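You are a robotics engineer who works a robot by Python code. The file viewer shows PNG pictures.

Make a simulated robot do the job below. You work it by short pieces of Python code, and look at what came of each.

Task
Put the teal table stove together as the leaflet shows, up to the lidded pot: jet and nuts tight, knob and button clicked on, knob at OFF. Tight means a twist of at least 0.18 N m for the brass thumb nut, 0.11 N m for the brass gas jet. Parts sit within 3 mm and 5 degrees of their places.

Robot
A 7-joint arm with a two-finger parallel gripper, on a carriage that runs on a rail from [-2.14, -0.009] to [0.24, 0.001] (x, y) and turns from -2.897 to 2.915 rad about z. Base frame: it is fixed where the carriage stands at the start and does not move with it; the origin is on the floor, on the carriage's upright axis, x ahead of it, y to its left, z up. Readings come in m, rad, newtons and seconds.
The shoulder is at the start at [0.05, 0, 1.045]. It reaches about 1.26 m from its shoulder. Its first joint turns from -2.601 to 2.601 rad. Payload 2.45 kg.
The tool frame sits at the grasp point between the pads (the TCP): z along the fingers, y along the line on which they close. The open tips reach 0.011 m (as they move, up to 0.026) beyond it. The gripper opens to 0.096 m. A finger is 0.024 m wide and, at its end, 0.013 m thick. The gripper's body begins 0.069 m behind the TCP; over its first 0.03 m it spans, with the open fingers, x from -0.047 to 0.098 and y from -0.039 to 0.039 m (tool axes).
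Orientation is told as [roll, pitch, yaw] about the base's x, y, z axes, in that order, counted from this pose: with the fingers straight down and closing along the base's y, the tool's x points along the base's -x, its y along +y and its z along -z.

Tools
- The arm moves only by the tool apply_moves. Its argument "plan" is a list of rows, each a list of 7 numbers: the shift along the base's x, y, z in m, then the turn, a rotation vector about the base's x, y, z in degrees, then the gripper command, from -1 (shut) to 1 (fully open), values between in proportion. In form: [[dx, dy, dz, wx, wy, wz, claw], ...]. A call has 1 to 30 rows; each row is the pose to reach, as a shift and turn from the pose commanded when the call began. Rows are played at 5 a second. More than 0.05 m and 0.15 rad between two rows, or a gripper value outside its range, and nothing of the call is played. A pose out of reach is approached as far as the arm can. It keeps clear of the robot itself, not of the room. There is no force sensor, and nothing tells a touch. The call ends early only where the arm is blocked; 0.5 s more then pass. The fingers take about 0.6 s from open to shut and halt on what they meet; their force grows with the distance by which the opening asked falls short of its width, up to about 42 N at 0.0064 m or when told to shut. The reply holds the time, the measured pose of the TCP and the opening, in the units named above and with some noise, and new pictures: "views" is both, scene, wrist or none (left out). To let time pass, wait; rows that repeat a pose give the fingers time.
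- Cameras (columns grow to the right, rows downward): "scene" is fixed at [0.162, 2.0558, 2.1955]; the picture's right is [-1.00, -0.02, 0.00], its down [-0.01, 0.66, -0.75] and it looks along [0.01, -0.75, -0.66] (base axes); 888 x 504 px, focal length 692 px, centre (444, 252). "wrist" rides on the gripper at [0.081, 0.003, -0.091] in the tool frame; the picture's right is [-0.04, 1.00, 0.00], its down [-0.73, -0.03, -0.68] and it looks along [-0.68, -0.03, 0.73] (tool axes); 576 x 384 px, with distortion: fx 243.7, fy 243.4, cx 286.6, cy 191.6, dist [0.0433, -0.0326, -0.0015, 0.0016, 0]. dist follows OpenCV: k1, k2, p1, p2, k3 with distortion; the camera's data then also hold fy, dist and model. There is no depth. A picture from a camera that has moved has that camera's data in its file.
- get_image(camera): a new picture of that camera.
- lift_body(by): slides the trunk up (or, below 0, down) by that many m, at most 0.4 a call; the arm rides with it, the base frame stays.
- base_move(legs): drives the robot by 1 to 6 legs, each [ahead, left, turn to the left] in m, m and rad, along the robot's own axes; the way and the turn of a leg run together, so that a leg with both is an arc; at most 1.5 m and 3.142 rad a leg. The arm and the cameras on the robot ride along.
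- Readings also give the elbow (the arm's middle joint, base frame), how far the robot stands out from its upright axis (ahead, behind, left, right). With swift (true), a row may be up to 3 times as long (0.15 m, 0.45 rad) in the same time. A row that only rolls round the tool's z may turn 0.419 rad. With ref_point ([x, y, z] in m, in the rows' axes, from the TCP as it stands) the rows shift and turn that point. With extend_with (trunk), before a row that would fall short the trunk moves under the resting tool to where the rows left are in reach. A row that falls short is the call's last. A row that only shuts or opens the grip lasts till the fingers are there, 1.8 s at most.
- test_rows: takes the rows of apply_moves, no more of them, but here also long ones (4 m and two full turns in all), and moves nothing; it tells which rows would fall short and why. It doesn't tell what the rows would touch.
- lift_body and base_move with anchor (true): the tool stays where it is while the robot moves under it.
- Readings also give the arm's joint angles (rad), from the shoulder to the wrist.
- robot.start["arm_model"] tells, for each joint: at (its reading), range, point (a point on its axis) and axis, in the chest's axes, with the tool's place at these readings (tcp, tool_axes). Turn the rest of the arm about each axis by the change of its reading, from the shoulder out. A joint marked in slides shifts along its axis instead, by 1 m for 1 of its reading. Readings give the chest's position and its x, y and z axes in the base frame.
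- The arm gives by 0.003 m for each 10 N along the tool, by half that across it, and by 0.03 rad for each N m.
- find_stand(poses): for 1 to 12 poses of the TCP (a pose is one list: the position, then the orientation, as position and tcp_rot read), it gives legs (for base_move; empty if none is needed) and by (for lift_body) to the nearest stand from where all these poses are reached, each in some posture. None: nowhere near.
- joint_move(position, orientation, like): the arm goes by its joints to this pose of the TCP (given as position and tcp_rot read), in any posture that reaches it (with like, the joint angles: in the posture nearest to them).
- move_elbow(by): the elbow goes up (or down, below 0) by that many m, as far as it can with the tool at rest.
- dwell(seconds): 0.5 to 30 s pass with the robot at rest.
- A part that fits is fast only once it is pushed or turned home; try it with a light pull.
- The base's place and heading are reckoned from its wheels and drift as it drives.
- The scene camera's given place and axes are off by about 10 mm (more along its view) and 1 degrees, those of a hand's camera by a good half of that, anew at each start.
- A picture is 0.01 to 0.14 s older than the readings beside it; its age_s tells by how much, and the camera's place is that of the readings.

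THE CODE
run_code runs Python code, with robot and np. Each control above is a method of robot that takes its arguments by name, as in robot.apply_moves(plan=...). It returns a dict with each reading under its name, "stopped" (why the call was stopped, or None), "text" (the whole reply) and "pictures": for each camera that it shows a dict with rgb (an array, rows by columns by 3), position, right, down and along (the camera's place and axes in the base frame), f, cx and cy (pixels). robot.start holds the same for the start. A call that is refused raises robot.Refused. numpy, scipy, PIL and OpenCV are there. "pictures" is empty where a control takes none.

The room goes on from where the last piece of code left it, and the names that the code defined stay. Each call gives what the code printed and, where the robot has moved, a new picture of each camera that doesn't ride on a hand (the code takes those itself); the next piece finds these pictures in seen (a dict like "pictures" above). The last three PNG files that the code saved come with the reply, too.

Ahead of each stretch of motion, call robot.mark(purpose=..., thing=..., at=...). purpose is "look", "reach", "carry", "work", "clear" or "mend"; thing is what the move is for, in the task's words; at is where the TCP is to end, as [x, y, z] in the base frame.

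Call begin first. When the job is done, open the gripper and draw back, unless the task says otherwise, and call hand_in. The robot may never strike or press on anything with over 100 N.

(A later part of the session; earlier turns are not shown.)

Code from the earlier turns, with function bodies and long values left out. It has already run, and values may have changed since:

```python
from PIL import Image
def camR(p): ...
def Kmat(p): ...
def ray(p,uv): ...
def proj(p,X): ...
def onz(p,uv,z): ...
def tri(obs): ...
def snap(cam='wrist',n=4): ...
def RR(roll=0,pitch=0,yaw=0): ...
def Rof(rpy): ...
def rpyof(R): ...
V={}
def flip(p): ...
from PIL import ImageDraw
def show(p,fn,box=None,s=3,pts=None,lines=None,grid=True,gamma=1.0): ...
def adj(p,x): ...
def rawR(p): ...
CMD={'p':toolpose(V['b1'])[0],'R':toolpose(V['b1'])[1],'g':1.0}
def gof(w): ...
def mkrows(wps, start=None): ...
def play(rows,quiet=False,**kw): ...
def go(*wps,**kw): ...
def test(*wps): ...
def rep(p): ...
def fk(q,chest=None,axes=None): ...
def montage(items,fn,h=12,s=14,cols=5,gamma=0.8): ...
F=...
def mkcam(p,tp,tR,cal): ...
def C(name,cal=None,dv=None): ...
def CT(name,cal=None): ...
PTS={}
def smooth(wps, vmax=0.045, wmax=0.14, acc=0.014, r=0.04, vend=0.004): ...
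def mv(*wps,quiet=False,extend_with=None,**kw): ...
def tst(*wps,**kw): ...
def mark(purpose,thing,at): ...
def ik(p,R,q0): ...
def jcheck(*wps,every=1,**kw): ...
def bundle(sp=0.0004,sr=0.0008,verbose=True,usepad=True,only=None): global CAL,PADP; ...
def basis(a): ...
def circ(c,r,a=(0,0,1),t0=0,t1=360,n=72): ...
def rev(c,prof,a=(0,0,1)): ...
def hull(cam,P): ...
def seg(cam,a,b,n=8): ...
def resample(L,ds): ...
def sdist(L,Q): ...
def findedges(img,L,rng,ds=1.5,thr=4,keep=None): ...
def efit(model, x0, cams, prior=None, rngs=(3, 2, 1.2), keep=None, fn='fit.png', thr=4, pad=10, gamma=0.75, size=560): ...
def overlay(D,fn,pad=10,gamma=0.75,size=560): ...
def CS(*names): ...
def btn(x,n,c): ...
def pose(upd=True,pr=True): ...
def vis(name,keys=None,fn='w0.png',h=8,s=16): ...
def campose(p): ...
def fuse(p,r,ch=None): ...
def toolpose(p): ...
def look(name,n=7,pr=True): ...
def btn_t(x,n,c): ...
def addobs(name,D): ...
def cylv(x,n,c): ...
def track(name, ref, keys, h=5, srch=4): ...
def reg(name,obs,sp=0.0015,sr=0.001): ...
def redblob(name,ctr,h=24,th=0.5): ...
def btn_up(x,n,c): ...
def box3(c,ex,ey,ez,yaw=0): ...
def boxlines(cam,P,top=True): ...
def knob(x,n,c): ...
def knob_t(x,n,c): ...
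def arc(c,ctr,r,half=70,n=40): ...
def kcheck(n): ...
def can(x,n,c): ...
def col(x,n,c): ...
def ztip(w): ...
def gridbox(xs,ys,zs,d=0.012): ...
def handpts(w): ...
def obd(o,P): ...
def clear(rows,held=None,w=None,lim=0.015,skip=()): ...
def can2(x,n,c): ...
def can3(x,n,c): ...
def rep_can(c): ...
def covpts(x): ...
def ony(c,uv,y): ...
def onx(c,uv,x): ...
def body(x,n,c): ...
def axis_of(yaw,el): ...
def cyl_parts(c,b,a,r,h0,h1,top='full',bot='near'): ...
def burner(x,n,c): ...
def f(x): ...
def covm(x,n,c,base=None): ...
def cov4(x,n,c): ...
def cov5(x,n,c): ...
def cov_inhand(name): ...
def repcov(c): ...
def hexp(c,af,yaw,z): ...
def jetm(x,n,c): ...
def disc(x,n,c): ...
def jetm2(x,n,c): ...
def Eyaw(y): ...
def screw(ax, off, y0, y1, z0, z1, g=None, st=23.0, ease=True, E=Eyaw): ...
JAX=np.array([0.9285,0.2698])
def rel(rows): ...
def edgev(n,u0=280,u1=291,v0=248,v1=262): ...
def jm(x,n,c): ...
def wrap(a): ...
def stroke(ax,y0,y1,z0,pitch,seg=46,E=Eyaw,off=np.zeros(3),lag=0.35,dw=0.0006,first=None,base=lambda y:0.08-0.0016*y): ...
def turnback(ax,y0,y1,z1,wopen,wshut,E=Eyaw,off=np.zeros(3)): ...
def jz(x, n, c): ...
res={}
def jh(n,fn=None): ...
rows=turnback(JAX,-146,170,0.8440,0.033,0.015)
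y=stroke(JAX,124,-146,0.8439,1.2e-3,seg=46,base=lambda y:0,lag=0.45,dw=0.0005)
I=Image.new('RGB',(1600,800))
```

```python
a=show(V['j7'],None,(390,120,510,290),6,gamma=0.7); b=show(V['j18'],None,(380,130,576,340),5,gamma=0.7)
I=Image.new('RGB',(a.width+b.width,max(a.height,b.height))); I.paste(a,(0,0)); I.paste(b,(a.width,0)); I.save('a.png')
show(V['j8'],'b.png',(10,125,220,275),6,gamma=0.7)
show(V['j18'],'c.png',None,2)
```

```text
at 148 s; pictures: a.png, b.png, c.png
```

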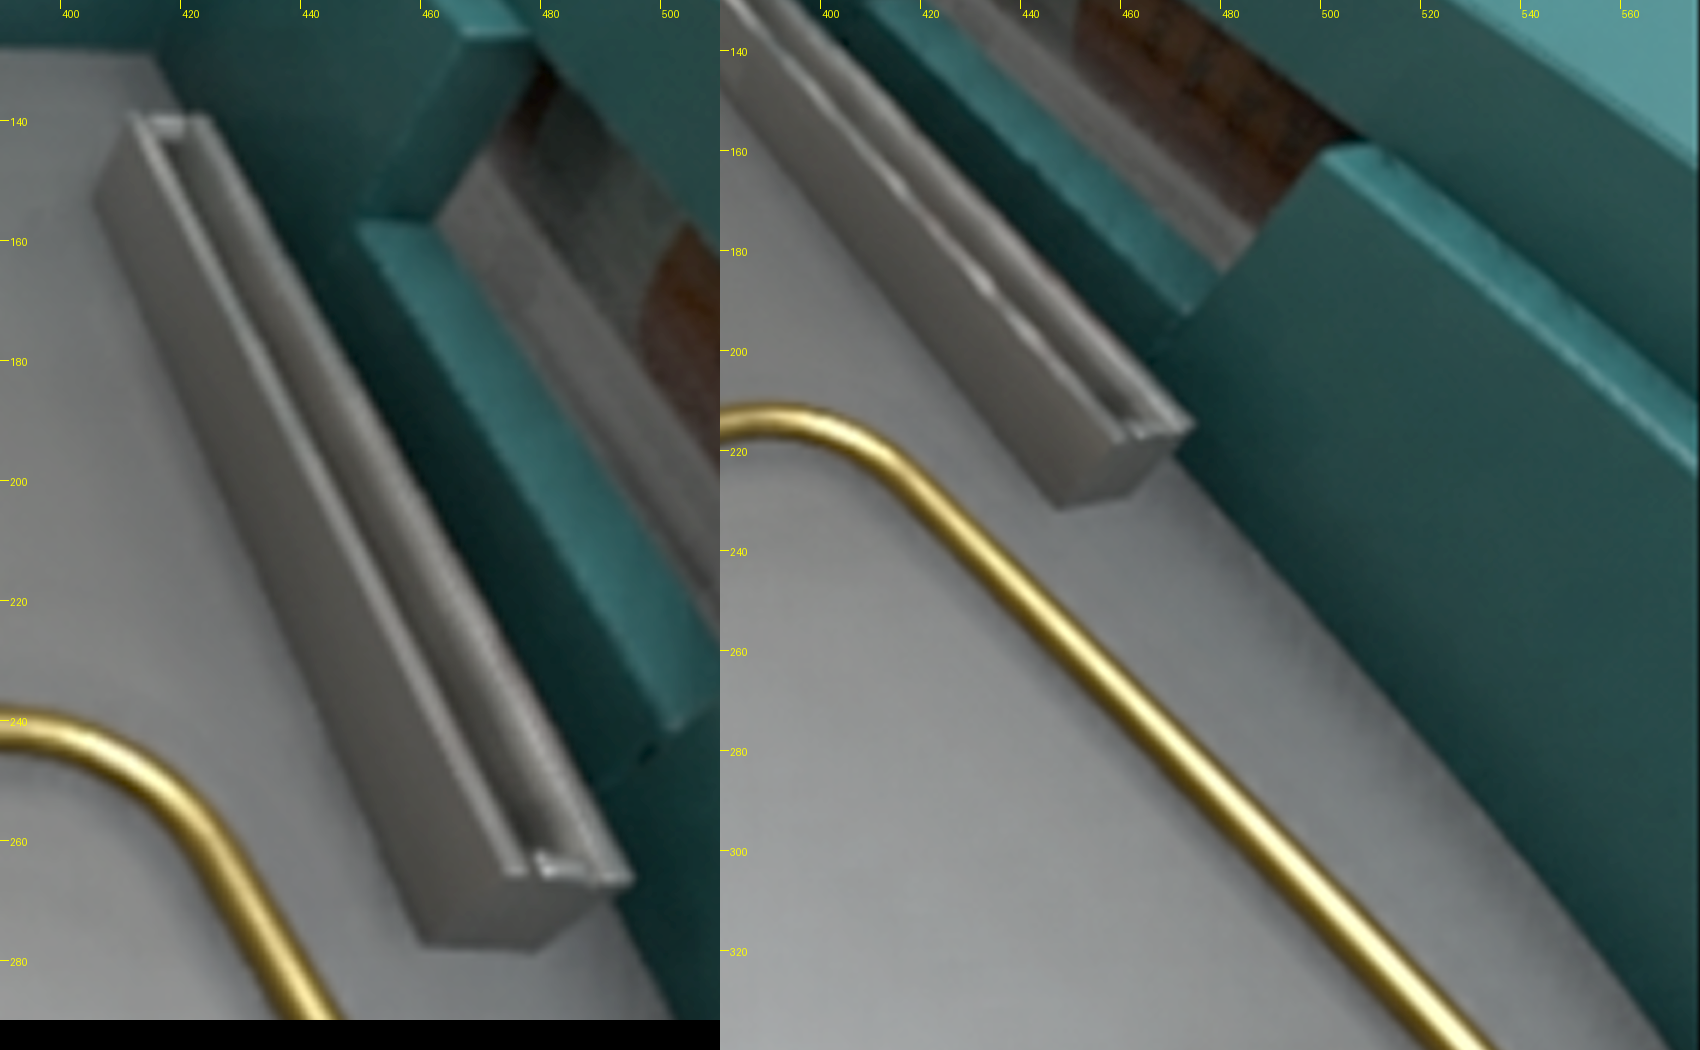

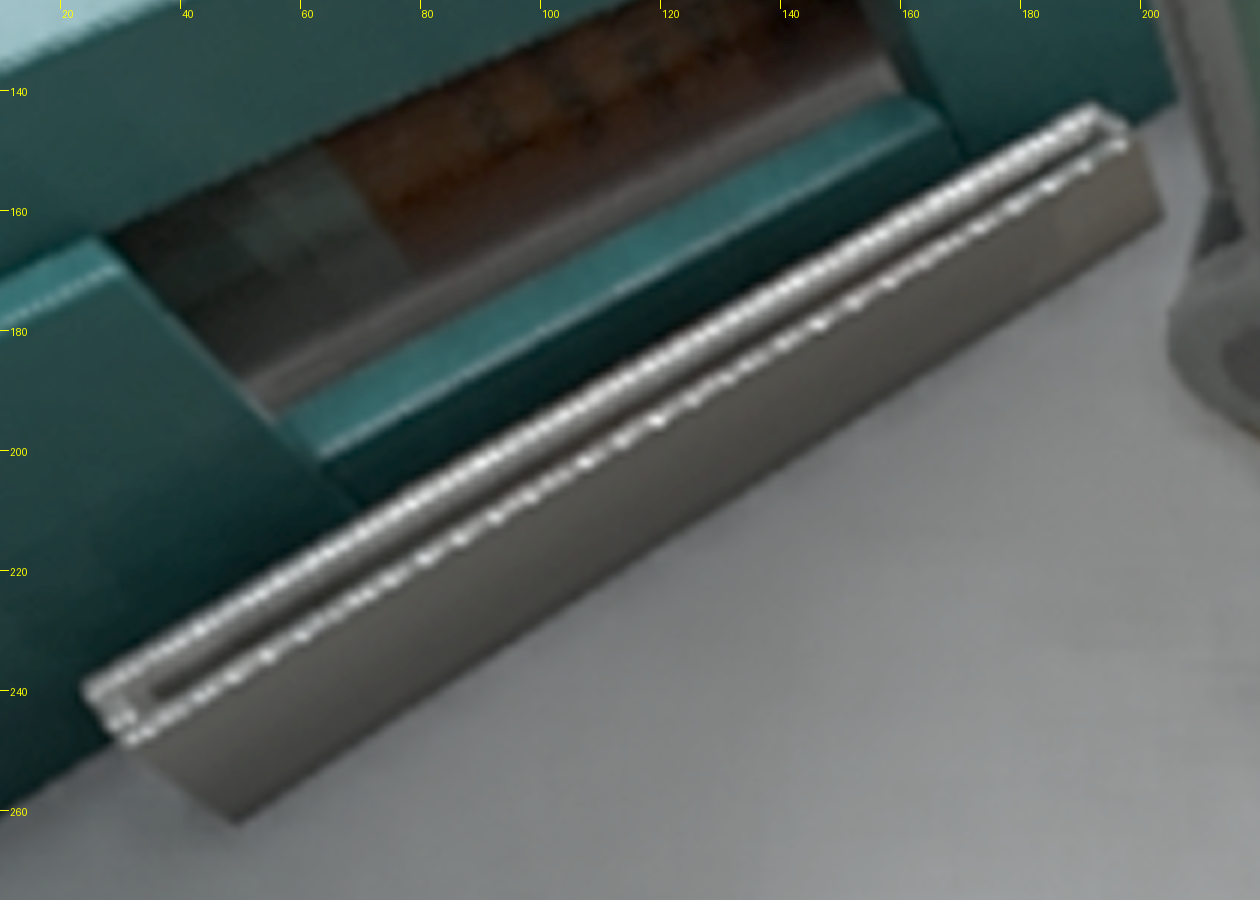

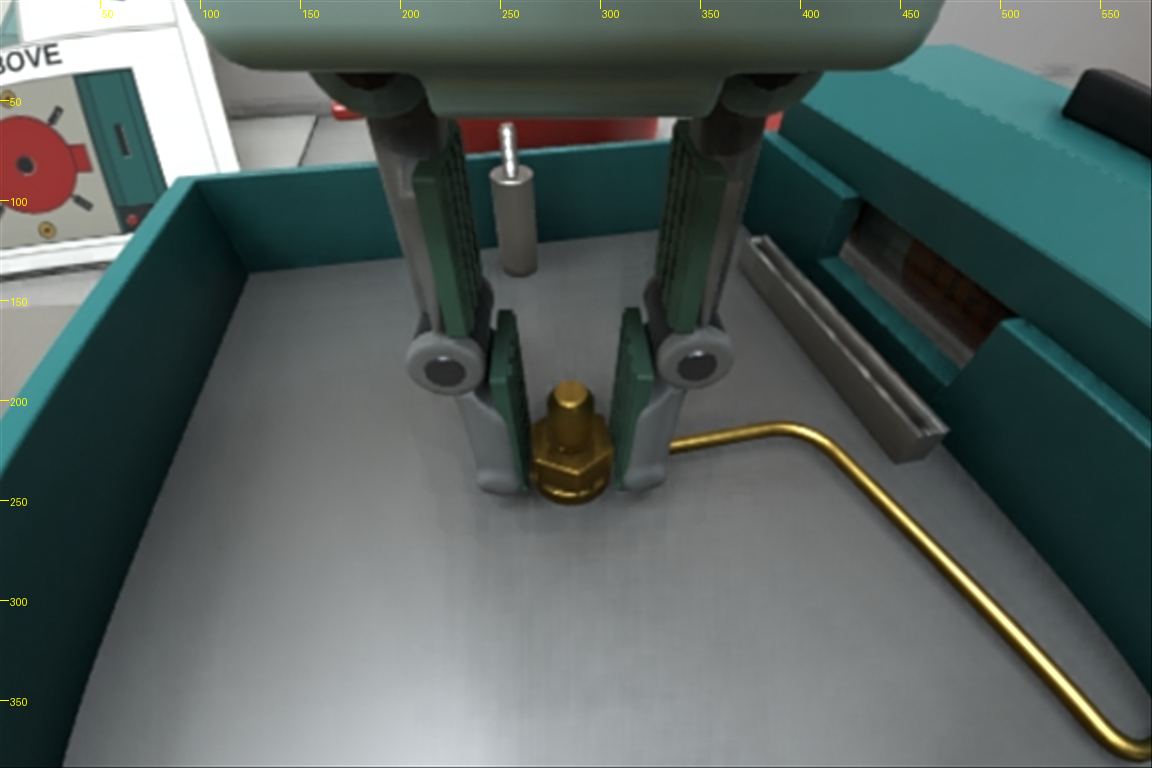

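```python
O={'j7':{'sNL':(474.3,266.2),'sNR':(495.8,266.8),'sFL':(410.7,138.5),'sFR':(424.3,139.0),'sNLb':(460.3,277.7),'sFLb':(405,153.5),'rstud':(294.7,66.9),'bodyL':(153.2,74.9),'nLn':(535.5,211.3)},
'j18':{'sNL':(458.5,218.8),'sNR':(475.2,215.3),'sNLb':(447.7,232.3)},
'j8':{'sNL':(198.5,149.0),'sNR':(192.3,141.8),'sFL':(31.0,249.8),'sFR':(23.0,240.0),'sNLb':(204.3,160.7),'sFLb':(49.3,262.7)}}
for k in ['sNL','sNR','sFL','sFR','sNLb','sFLb']:
    X,e=tri([(C(v),O[v][k]) for v in O if k in O[v]]); PTS[k]=X; print(k,X,np.round(np.array(e)*1e3,1))
its=[]
for v in ['j3','j7','j8','j18','c7','v4','st2']:
    c=C(v)
    for k in ['sNL','sNR','sFL','sFR','sNLb','sFLb']+(['rstud','bodyL','nLn','fstud','bodyNL'] if v in('j8','j18') else []):
        Xc=(PTS[k]-c['position'])@camR(c); uv=proj(c,PTS[k])[0]
        if Xc[2]>0.03 and 3<uv[0]<573 and 3<uv[1]<381 and abs(Xc[0]/Xc[2])<1.25: its.append((v,uv,k))
montage(its,'a.png',h=7,s=14,cols=9,gamma=0.7)
```

```text
sNL [0.9103 0.1739 0.8236] [0.4 0.2 0.2]
sNR [0.9089 0.1659 0.8263] [0.2 0.3 0.1]
sFL [1.0175 0.1751 0.8259] [0.1 0.1]
sFR [1.018  0.1642 0.8255] [0.1 0.1]
sNLb [0.9094 0.1753 0.8121] [0.5 0.1 0.3]
sFLb [1.0175 0.1742 0.8112] [0.4 0.4]
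at 148 s; pictures: a.png
```

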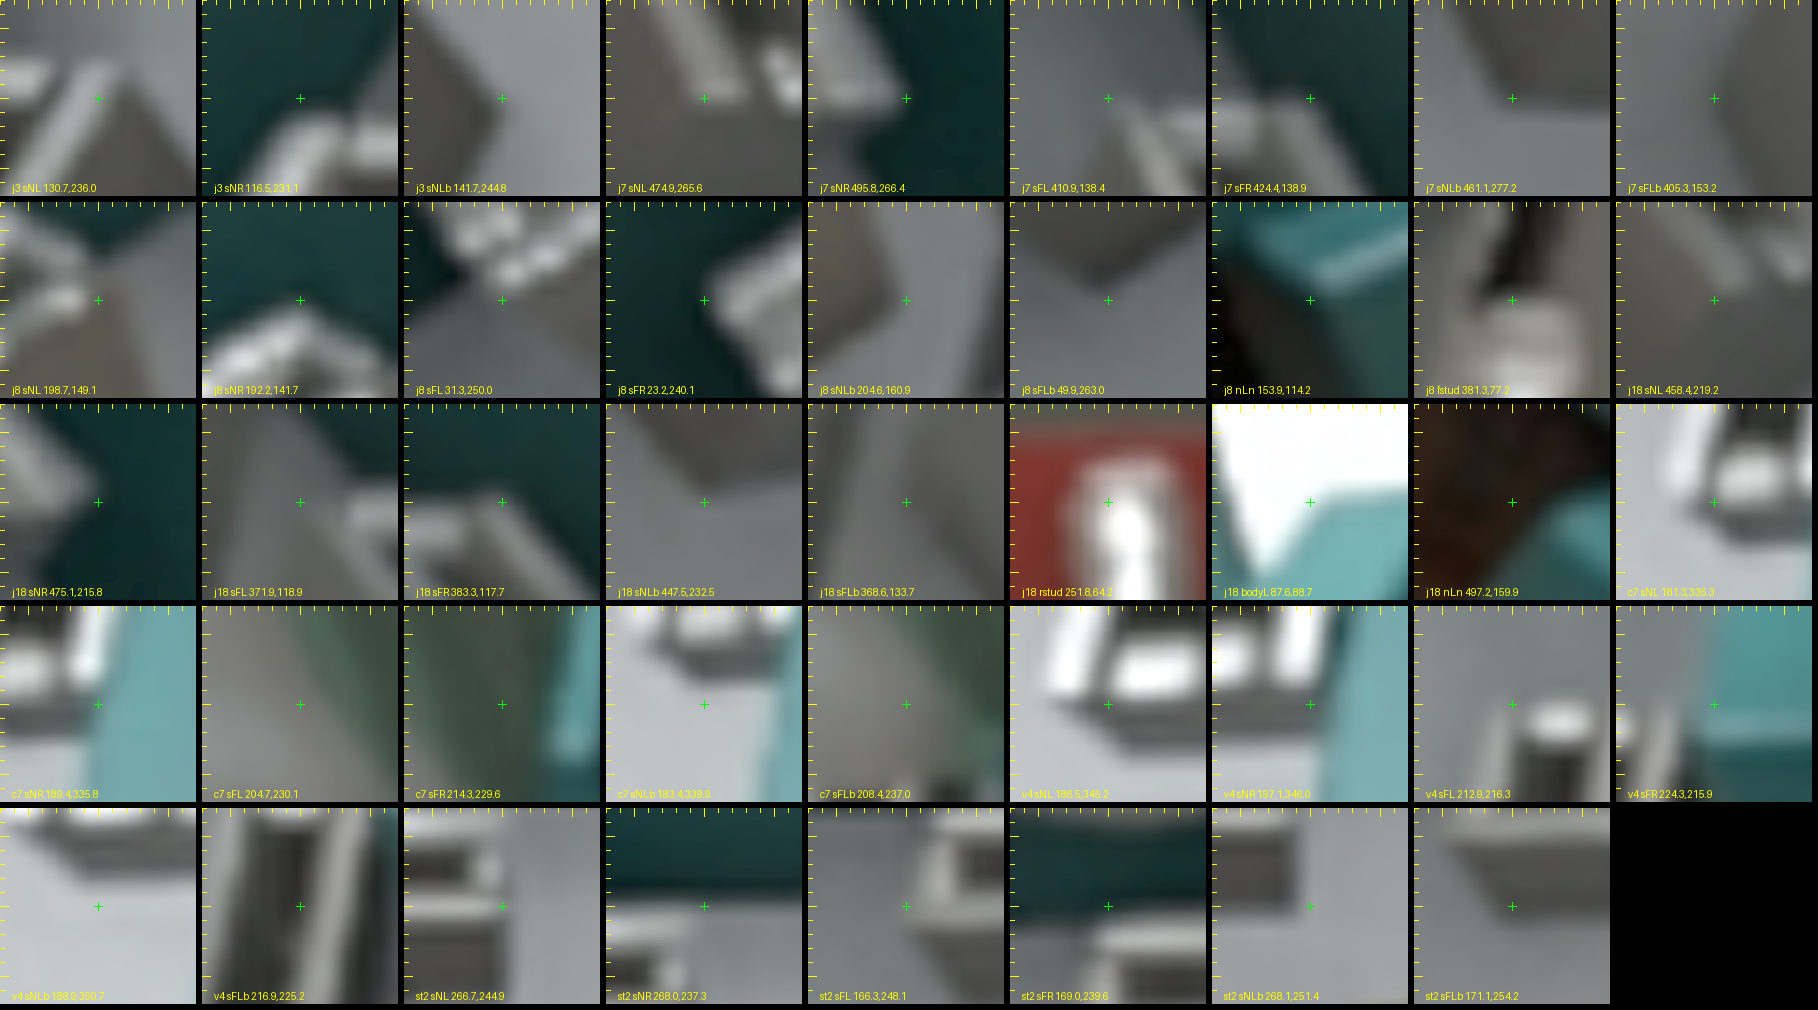

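```python
O['j18'].update({'rstud':(253.1,62.0),'bodyL':(87.8,88.5),'nLn':(499.5,160.9),'sFR':(383.3,117.4),'sFL':(373.1,118.9)})
O['j8'].update({'nLn':(154.2,113.0),'fstud':(382.5,78.2)})
O['j3']={'sNL':(132.6,233.6),'sNR':(116.9,232.4),'sNLb':(141.7,246.1)}
O['c7']={'sNL':(177.6,335.3),'sNR':(190.0,335.0)}
O['v4']={'sNL':(182.1,344.9),'sNR':(197.9,344.9),'sFL':(211.4,216.4),'sFR':(222.6,216.2)}
O['st2']={'sNL':(267.0,245.7),'sNR':(267.5,237.8),'sFL':(166.8,249.4),'sFR':(168.2,240.9),'sNLb':(267.2,252.3),'sFLb':(170.3,255.4)}
for v in O: addobs(v,O[v])
import time; t0=time.time()
import io,contextlib
def bund(only,views=()):
    s=io.StringIO()
    with contextlib.redirect_stdout(s): bundle(sp=0.0008,only=only)
    for l in s.getvalue().split('\n'):
        if l.startswith('cal') or l.split(' ')[0] in list(only)+list(views): print(l)
bund(['sNL','sNR','sFL','sFR','sNLb','sFLb','rstud','fstud','jstud','bodyL','nLn'],['j7','j8','j18','j3'])
print(time.time()-t0)
```

```text
cal deg [ 0.5235 -0.8465 -0.0806] +- [0.0335 0.0387 0.0512] mm [-0.6591 -0.8434  3.1597] +- [0.2759 0.117  0.5002] pad [0.0235 0.0229 0.043  0.0485 0.0498 0.0106 0.0153 0.0166 0.0257] cost 318.4410407279704 360
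j18 [-0.008  0.02   0.011] [ 0.55  0.37 -0.46]
j3 [-0.017  0.001 -0.019] [ 0.   -0.52 -0.03]
j7 [-0.028  0.022  0.065] [0.33 0.52 0.19]
j8 [0.043 0.032 0.033] [-0.05 -0.46 -0.68]
jstud [0.9283 0.2697 0.8278] [0.3 0.3 0.5] {'st1': (-0.1, 0.2), 'st2': (0.3, 0.3), 'bt5': (-0.4, -0.2), 'bt10': (-0.1, 0.1), 'c7': (0.1, -0.0), 'c4': (0.2, 0.1), 'j3': (-0.3, -0.0), 'v4': (-0.0, -0.2)}
fstud [0.8201 0.2693 0.8704] [0.3 0.4 0.5] {'st1': (0.1, -0.1), 'st2': (0.4, 0.7), 'bt5': (0.2, 0.2), 'bt10': (0.2, 0.1), 'j3': (0.1, -0.3), 'j2': (0.4, -0.1), 'j1': (0.4, 0.2), 'j8': (-0.3, -1.2)}
rstud [1.0367 0.2702 0.8701] [0.4 0.3 0.5] {'st2': (0.1, -0.3), 'start': (-0.5, -0.7), 'bt10': (-0.0, -0.2), 'c7': (0.1, -0.3), 'c4': (-0.1, -0.7), 'v4': (-0.1, -0.4), 'j7': (-0.2, 1.0), 'j18': (-0.0, 0.6)}
bodyL [1.0568 0.39   0.8534] [0.9 0.8 0.7] {'c7': (-0.0, 0.0), 'bt10': (0.3, 0.1), 'j7': (-0.5, 0.1), 'j18': (0.2, -0.2)}
nLn [0.9236 0.1568 0.8524] [0.3 0.3 0.5] {'j3': (0.1, -0.1), 'c7': (-0.5, 0.5), 'st2': (-0.7, 0.0), 'v4': (0.3, 0.4), 'j7': (0.3, -0.1), 'j18': (-0.1, -0.4), 'j8': (-0.2, 0.6)}
sNL [0.9101 0.1759 0.8251] [0.3 0.3 0.6] {'j7': (-0.2, -0.5), 'j18': (0.3, -0.0), 'j8': (1.7, -1.3), 'j3': (0.3, 0.4), 'c7': (0.4, -0.1), 'v4': (0.3, 0.2), 'st2': (-0.2, 0.3)}
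sNR [0.9097 0.1659 0.8256] [0.3 0.3 0.5] {'j7': (-0.1, 0.2), 'j18': (0.2, 0.4), 'j8': (-0.6, 0.3), 'j3': (-0.7, 0.1), 'c7': (-0.4, 0.0), 'v4': (-0.5, -0.0), 'st2': (-0.1, 0.1)}
sFL [1.017  0.1762 0.8263] [0.4 0.3 0.6] {'j7': (0.2, 0.3), 'j18': (-1.0, -0.2), 'j8': (0.1, -0.2), 'v4': (0.1, 0.1), 'st2': (-0.6, -0.4)}
sFR [1.0175 0.1657 0.826 ] [0.4 0.3 0.6] {'j7': (-0.2, 0.2), 'j18': (-0.1, -0.1), 'j8': (-0.1, -0.0), 'v4': (0.0, -0.2), 'st2': (0.6, -0.2)}
sNLb [0.9101 0.1757 0.8117] [0.3 0.3 0.6] {'j7': (0.4, -0.3), 'j18': (-0.1, 0.0), 'j8': (0.1, 0.7), 'j3': (0.2, -0.2), 'st2': (0.2, -0.2)}
sFLb [1.0171 0.1756 0.812 ] [0.4 0.4 0.7] {'j7': (0.1, -0.4), 'j8': (0.1, 0.2), 'st2': (0.4, -0.2)}
18.08250856399536
at 148 s; pictures: none, as the robot has not moved
```

```python
SLOT=np.array([0.9636,0.1709,0.8257])
def crops(P,views,fn,size=520,pad=12,cols=3,gamma=0.75,pts=None):
    ims=[]
    for v in views:
        c=C(v); Xc=(P-c['position'])@camR(c)
        if (Xc[:,2]<0.02).any() or (np.abs(Xc[:,0]/Xc[:,2])>1.5).any() or (np.abs(Xc[:,1]/Xc[:,2])>1.1).any(): continue
        uv=proj(c,P); m=uv.mean(0)
        if not(0<m[0]<576 and 0<m[1]<384): continue
        lo=uv.min(0)-pad; hi=uv.max(0)+pad; d=max(hi-lo); s=max(1,int(size//d)); m=(lo+hi)/2; h=size/s/2
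        I=show(V[v],None,(m[0]-h,m[1]-h,m[0]+h,m[1]+h),s,gamma=gamma,pts=None if pts is None else proj(c,pts)); ImageDraw.Draw(I).text((size-60,size-20),v,fill=(255,0,255)); ims.append(I)
    n=len(ims); I=Image.new('RGB',(cols*(size+4),((n+cols-1)//cols)*(size+4)))
    for i,a in enumerate(ims): I.paste(a,((i%cols)*(size+4),(i//cols)*(size+4)))
    I.save(fn); print(n,'crops')
P=box3([0.885,-0.2167,0.806],(-0.052,0.052),(-0.005,0.005),(0,0.04))
print(F['sh_n'])
crops(P,['start','b1','st1','st2','bt1','bt2','bt3','k1','k2','k3','k4','k6','c1','c2','v1','v5','v8','j1','j2','leaf'],'a.png',cols=4,size=480)
```

```text
{'bt1': (263.6, 206.8), 'st2': (306.2, 79.3), 'bt2': (268.1, 191.2), 'k3': (271.7, 83.7), 'k2': (409.4, 121.0)}
10 crops
at 148 s; pictures: a.png
```

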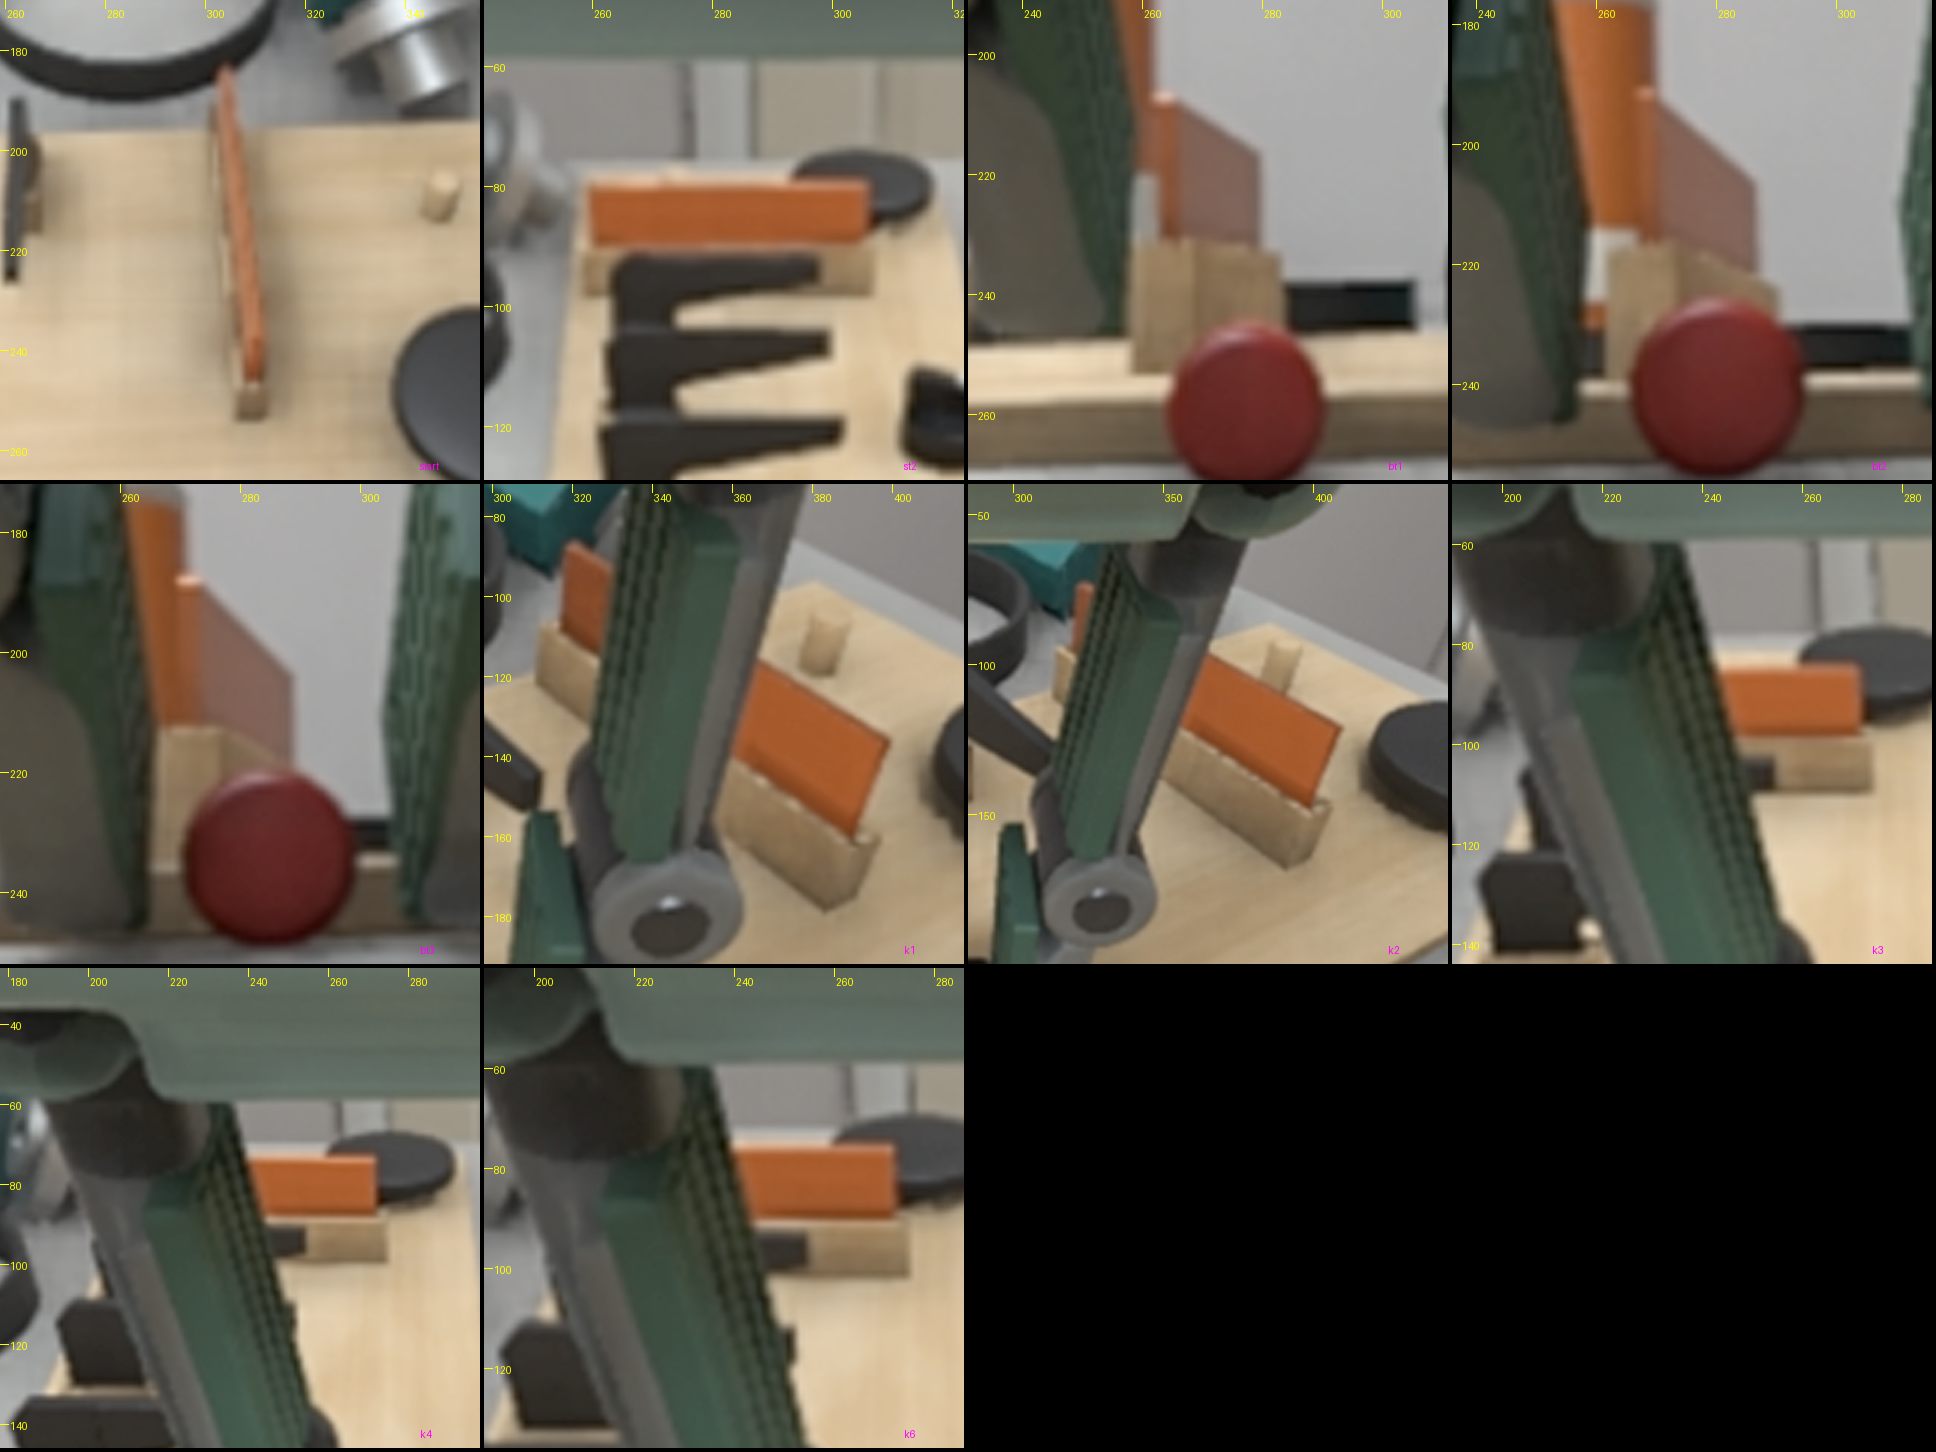

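```python
c=CT('j8')
for uv in [(239.5,238),(238,225),(234,210),(230,197),(206,182),(205.5,176),(203,160),(196,120),(185,65),(331,236),(333,222),(338,205),(342,194),(365,178),(372,120),(382,65)]:
    print(uv,[ (onx(c,uv,x)*1e3).round(1) for x in (0.012,0.008)])
show(V['j8'],'a.png',(170,50,400,260),5,gamma=0.7)
for uv in [(28.5,164),(160,112)]: pass
c=C('j7'); 
P=np.array([[x,y,z] for x in(0.96,) for y,z in ((0.1514,0.8533),(0.1514,0.868),(0.134,0.884))])
show(V['j7'],'b.png',(420,30,576,260),4,gamma=0.7,lines=[proj(c,np.array([[x,y,z] for x in np.linspace(0.93,1.054,10)])) for y,z in ((0.1514,0.8533),(0.1514,0.868),(0.134,0.884))])
for k,uv in (('far',(424.3,139)),): pass
for v,uv in (('st2',(259.2,79.3)),('k1',(320,86))): print(v,onz(C(v),uv,0.8462))
print(tri([(C('st2'),(259.2,79.3)),(C('k1'),(320,86)),(C('bt2'),(286.5,206)),(C('bt1'),(279.5,216.5))]))
```

```text
(239.5, 238) [array([12. , 23.1, 17. ]), array([ 8. , 24.3, 23.1])]
(238, 225) [array([12. , 22.3,  6. ]), array([ 8. , 23.5, 11.5])]
(234, 210) [array([12. , 22.5, -5. ]), array([ 8. , 23.7, -0.2])]
(230, 197) [array([ 12. ,  22.9, -13.5]), array([ 8. , 24.1, -9.1])]
(206, 182) [array([ 12. ,  30.5, -22.3]), array([  8. ,  32.1, -18.4])]
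(205.5, 176) [array([ 12. ,  29.9, -25.4]), array([  8. ,  31.6, -21.7])]
(203, 160) [array([ 12.,  29., -33.]), array([  8. ,  30.6, -29.8])]
(196, 120) [array([ 12. ,  27.3, -48.5]), array([  8. ,  28.8, -46.2])]
(185, 65) [array([ 12. ,  25.9, -64.1]), array([  8. ,  27.3, -62.7])]
(331, 236) [array([ 12. , -23. ,  17.6]), array([  8. , -24.5,  23.8])]
(333, 222) [array([ 12. , -22.4,   5.7]), array([  8. , -23.8,  11.2])]
(338, 205) [array([ 12. , -22.9,  -6.7]), array([  8. , -24.3,  -1.9])]
(342, 194) [array([ 12. , -23.4, -13.7]), array([  8. , -24.9,  -9.4])]
(365, 178) [array([ 12. , -30.9, -22.7]), array([  8. , -32.9, -18.9])]
(372, 120) [array([ 12. , -27.1, -47.8]), array([  8. , -28.8, -45.5])]
(382, 65) [array([ 12. , -25.6, -64. ]), array([  8. , -27.2, -62.6])]
st2 [ 0.9344 -0.2179  0.8462]
k1 [ 0.9352 -0.2172  0.8462]
(array([ 0.9347, -0.2174,  0.8462]), [np.float64(0.0003860969359063569), np.float64(0.00043661156612638665), np.float64(0.00017789025202126913), np.float64(0.00039439956834658017)])
at 148 s; pictures: a.png, b.png
```

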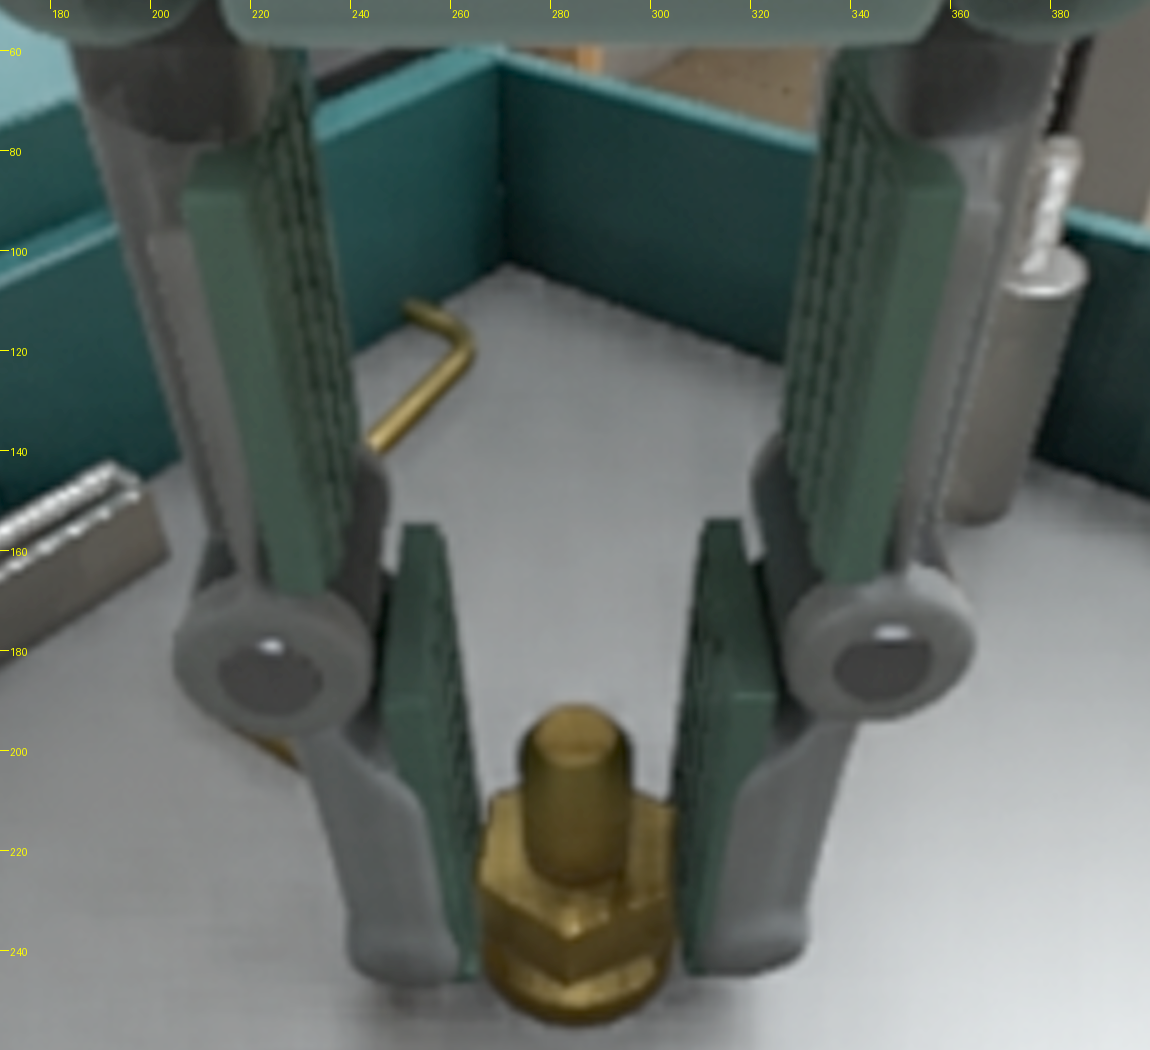

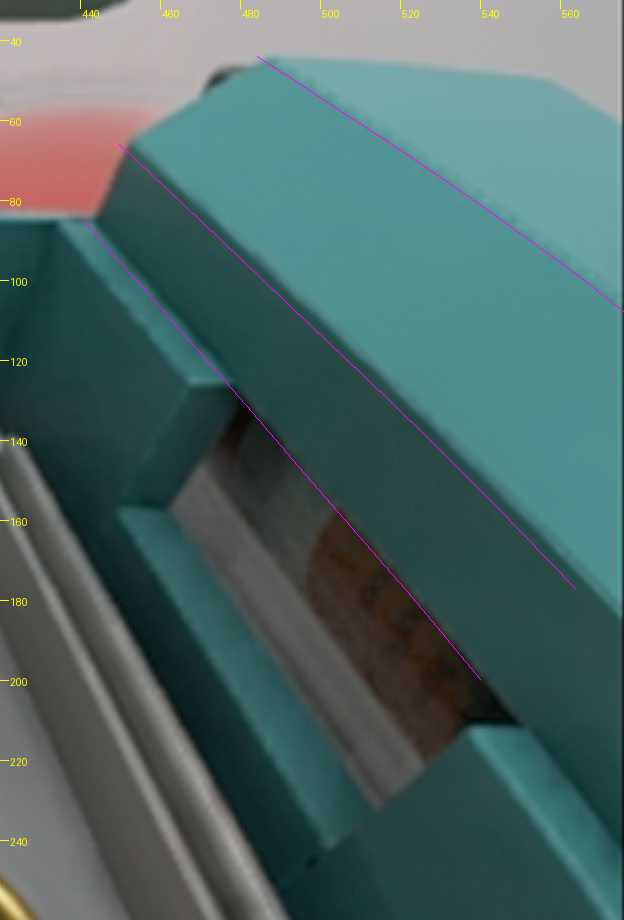

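```python
SH=np.array([0.8845,-0.2171,0.8462])
EA=np.array([-0.0002,-0.0026,0.0026])
mark('clear','brass gas jet',CMD['p']+[0,0,0.09])
go(dict(g=gof(0.034)))
pg=SH+[0,0,0.012]-EA
wps=[dict(p=CMD['p']+[0,0,0.105],r=0.05),dict(p=[pg[0],pg[1],0.945],R=RR(0,0,0),g=gof(0.022),r=0.06),dict(p=pg+[0,0,0.024])]
rows=smooth(wps); clear(rows[2:],skip=('stove','can')); jcheck(*wps)
mark('reach','heat shield',pg)
play(rows)
look('s1'); show(V['s1'],'a.png',None,2)
print(vis('s1',keys=['sh_n','peg','brd_fl','brd_fr','sup1','sup2','sup3','sup4','lidk','bodyc','nRf']))
```

```text
t 148.2 cmd [0.9283 0.2726 0.8435] [  0.   0. -11.] read [0.9288, 0.2689, 0.8466] [  0.11   0.06 -10.77] w 0.0338 q [-0.372, 1.393, 0.141, 0.141, 0.002, -1.393, 0.564]
clearance mm (row of 16): {'shield': (11.9, 15)}
18 rows; min [-0.38  1.42  0.1   0.1   0.   -1.53 -0.33] max [ 0.33  1.53  0.14  0.14  0.   -1.42  0.57] end [ 0.33  1.43  0.11  0.11  0.   -1.43 -0.33] OK max step [0.06 0.05 0.01 0.01 0.   0.05 0.08]
t 152.2 cmd [ 0.8847 -0.2145  0.8796] [0. 0. 0.] read [0.8842, -0.2176, 0.882] [-0.06  0.    0.06] w 0.0224 q [0.335, 1.429, 0.11, 0.11, 0.002, -1.429, -0.333]
s1 pose [ 0.8837 -0.2166  0.8823] [ 0.01 -0.09  0.02] err mm [-1.  -2.1  2.7] deg [ 0.01 -0.09  0.02] spread [1.8 0.8 2.1]
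{'brd_fr': array([404.1065, 200.171 ]), 'peg': array([377.1802, 227.6022]), 'bodyc': array([11.4775, 97.3431]), 'lidk': array([100.407 ,  62.4702]), 'sup4': array([151.7119, 287.8064]), 'sup3': array([ 46.8224, 290.6719]), 'sh_n': array([288.4239, 330.9447])}
at 152 s; pictures: scene, a.png, w0.png
```

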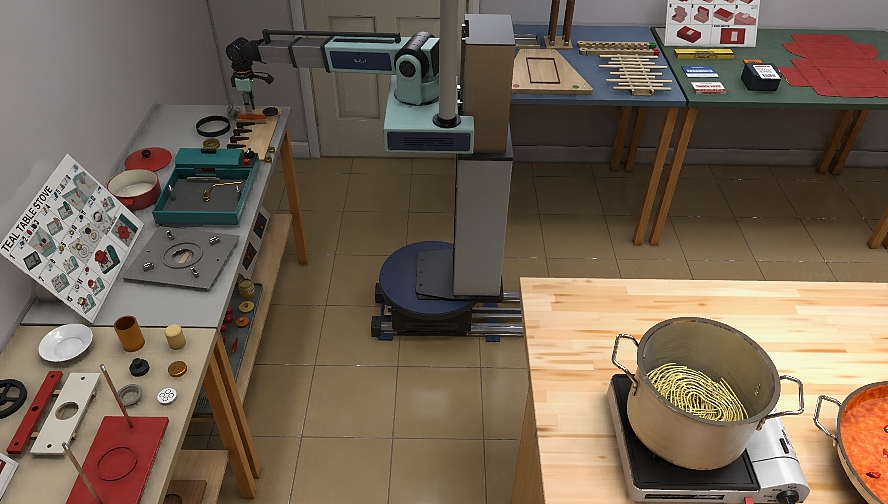

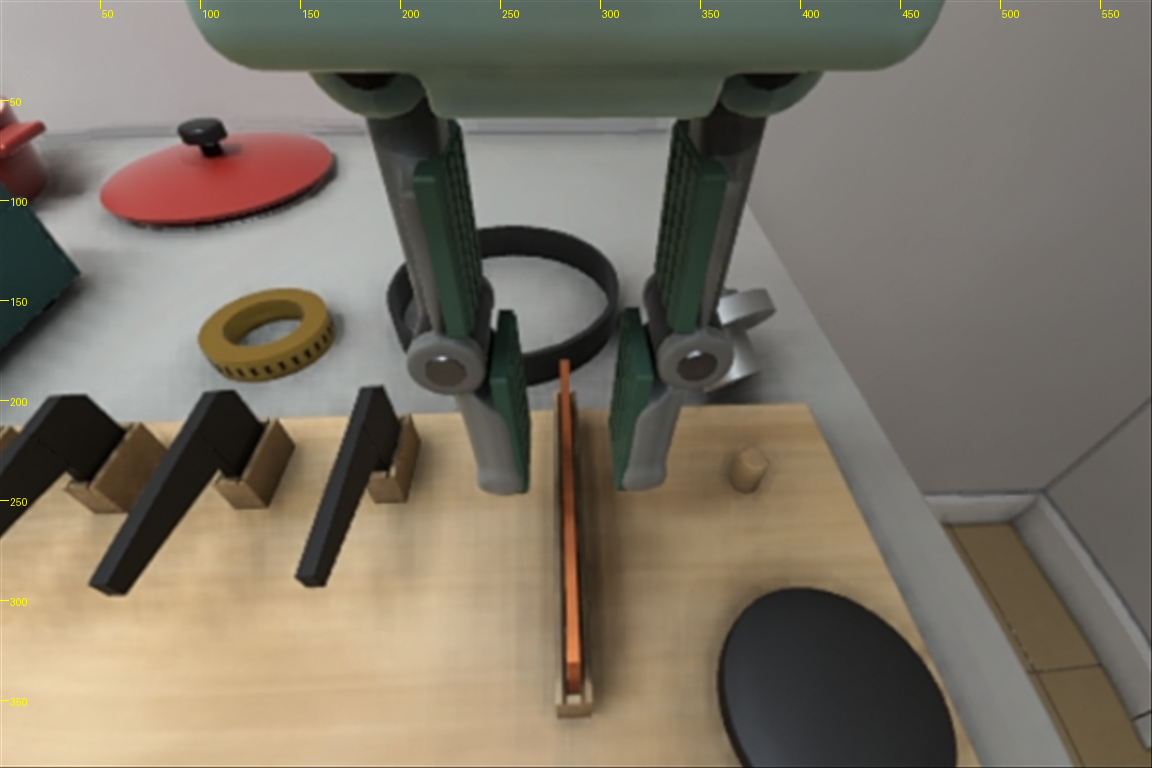

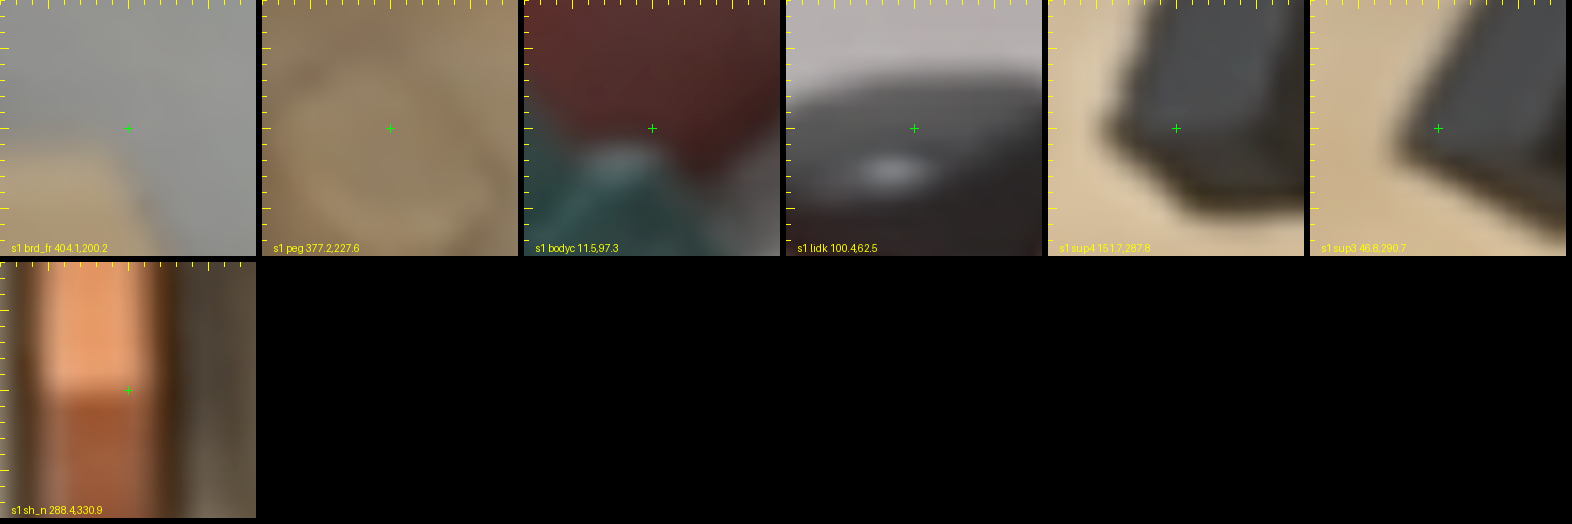

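```python
o={'brd_fr':(403.2,201.0),'peg':(376.8,228.6),'bodyc':(11.3,98.5),'sup4':(152.9,288.4),'sup3':(49.0,292.2)}
o={'brd_fr':(403.2,201.0),'peg':(376.8,228.6),'sh_n':(286.3,331.0)}
montage([('s1',(282.5,180.5)),('s1',(286.3,331.0))],'w0.png',h=8,s=16)
c=reg('s1',o)
a=onz(c,(286.3,331.0),0.8462); b=onz(c,(282.4,179.8),0.8462); print(a,b,(a+b)/2-c['tp'], onz(c,(283,331),0.8462)-onz(c,(289.6,331),0.8462))
m=(a+b)/2
p=CMD['p']+np.r_[(m-c['tp'])[:2],0.8582-c['tp'][2]]
print(p)
mv(dict(p=p,g=gof(0.014)),acc=0.008,vend=0.003)
go(dict(g=-1))
look('s2'); show(V['s2'],'a.png',None,2)
```

```text
reg s1 dv deg [-0.   -0.03  0.11] mm [-0.1  -0.71  0.72] tp [ 0.8836 -0.2173  0.883 ] err [-1.08 -2.84  3.38] res {'brd_fr': (0.0, -0.1), 'peg': (-0.8, -0.3), 'sh_n': (0.3, 0.3)}
[ 0.8346 -0.2166  0.8462] [ 0.934  -0.2167  0.8462] [ 0.0007  0.0007 -0.0368] [0.0001 0.003  0.    ]
[ 0.8854 -0.2138  0.8548]
t 153.2 cmd [ 0.8854 -0.2138  0.8548] [0. 0. 0.] read [0.8851, -0.2192, 0.8582] [-0.06  0.    0.06] w 0.0148 q [0.335, 1.395, 0.112, 0.112, 0.002, -1.393, -0.333]
t 153.9 cmd [ 0.8854 -0.2138  0.8548] [0. 0. 0.] read [0.8851, -0.2192, 0.8581] [-0.06  0.    0.06] w 0.0033 q [0.335, 1.393, 0.112, 0.112, 0.002, -1.393, -0.333]
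s2 pose [ 0.8843 -0.2172  0.8569] [-0.02 -0.02  0.03] err mm [-1.1 -3.4  2.1] deg [-0.02 -0.02  0.03] spread [1.2 1.4 1.4]
at 154 s; pictures: scene, w0.png, a.png
```

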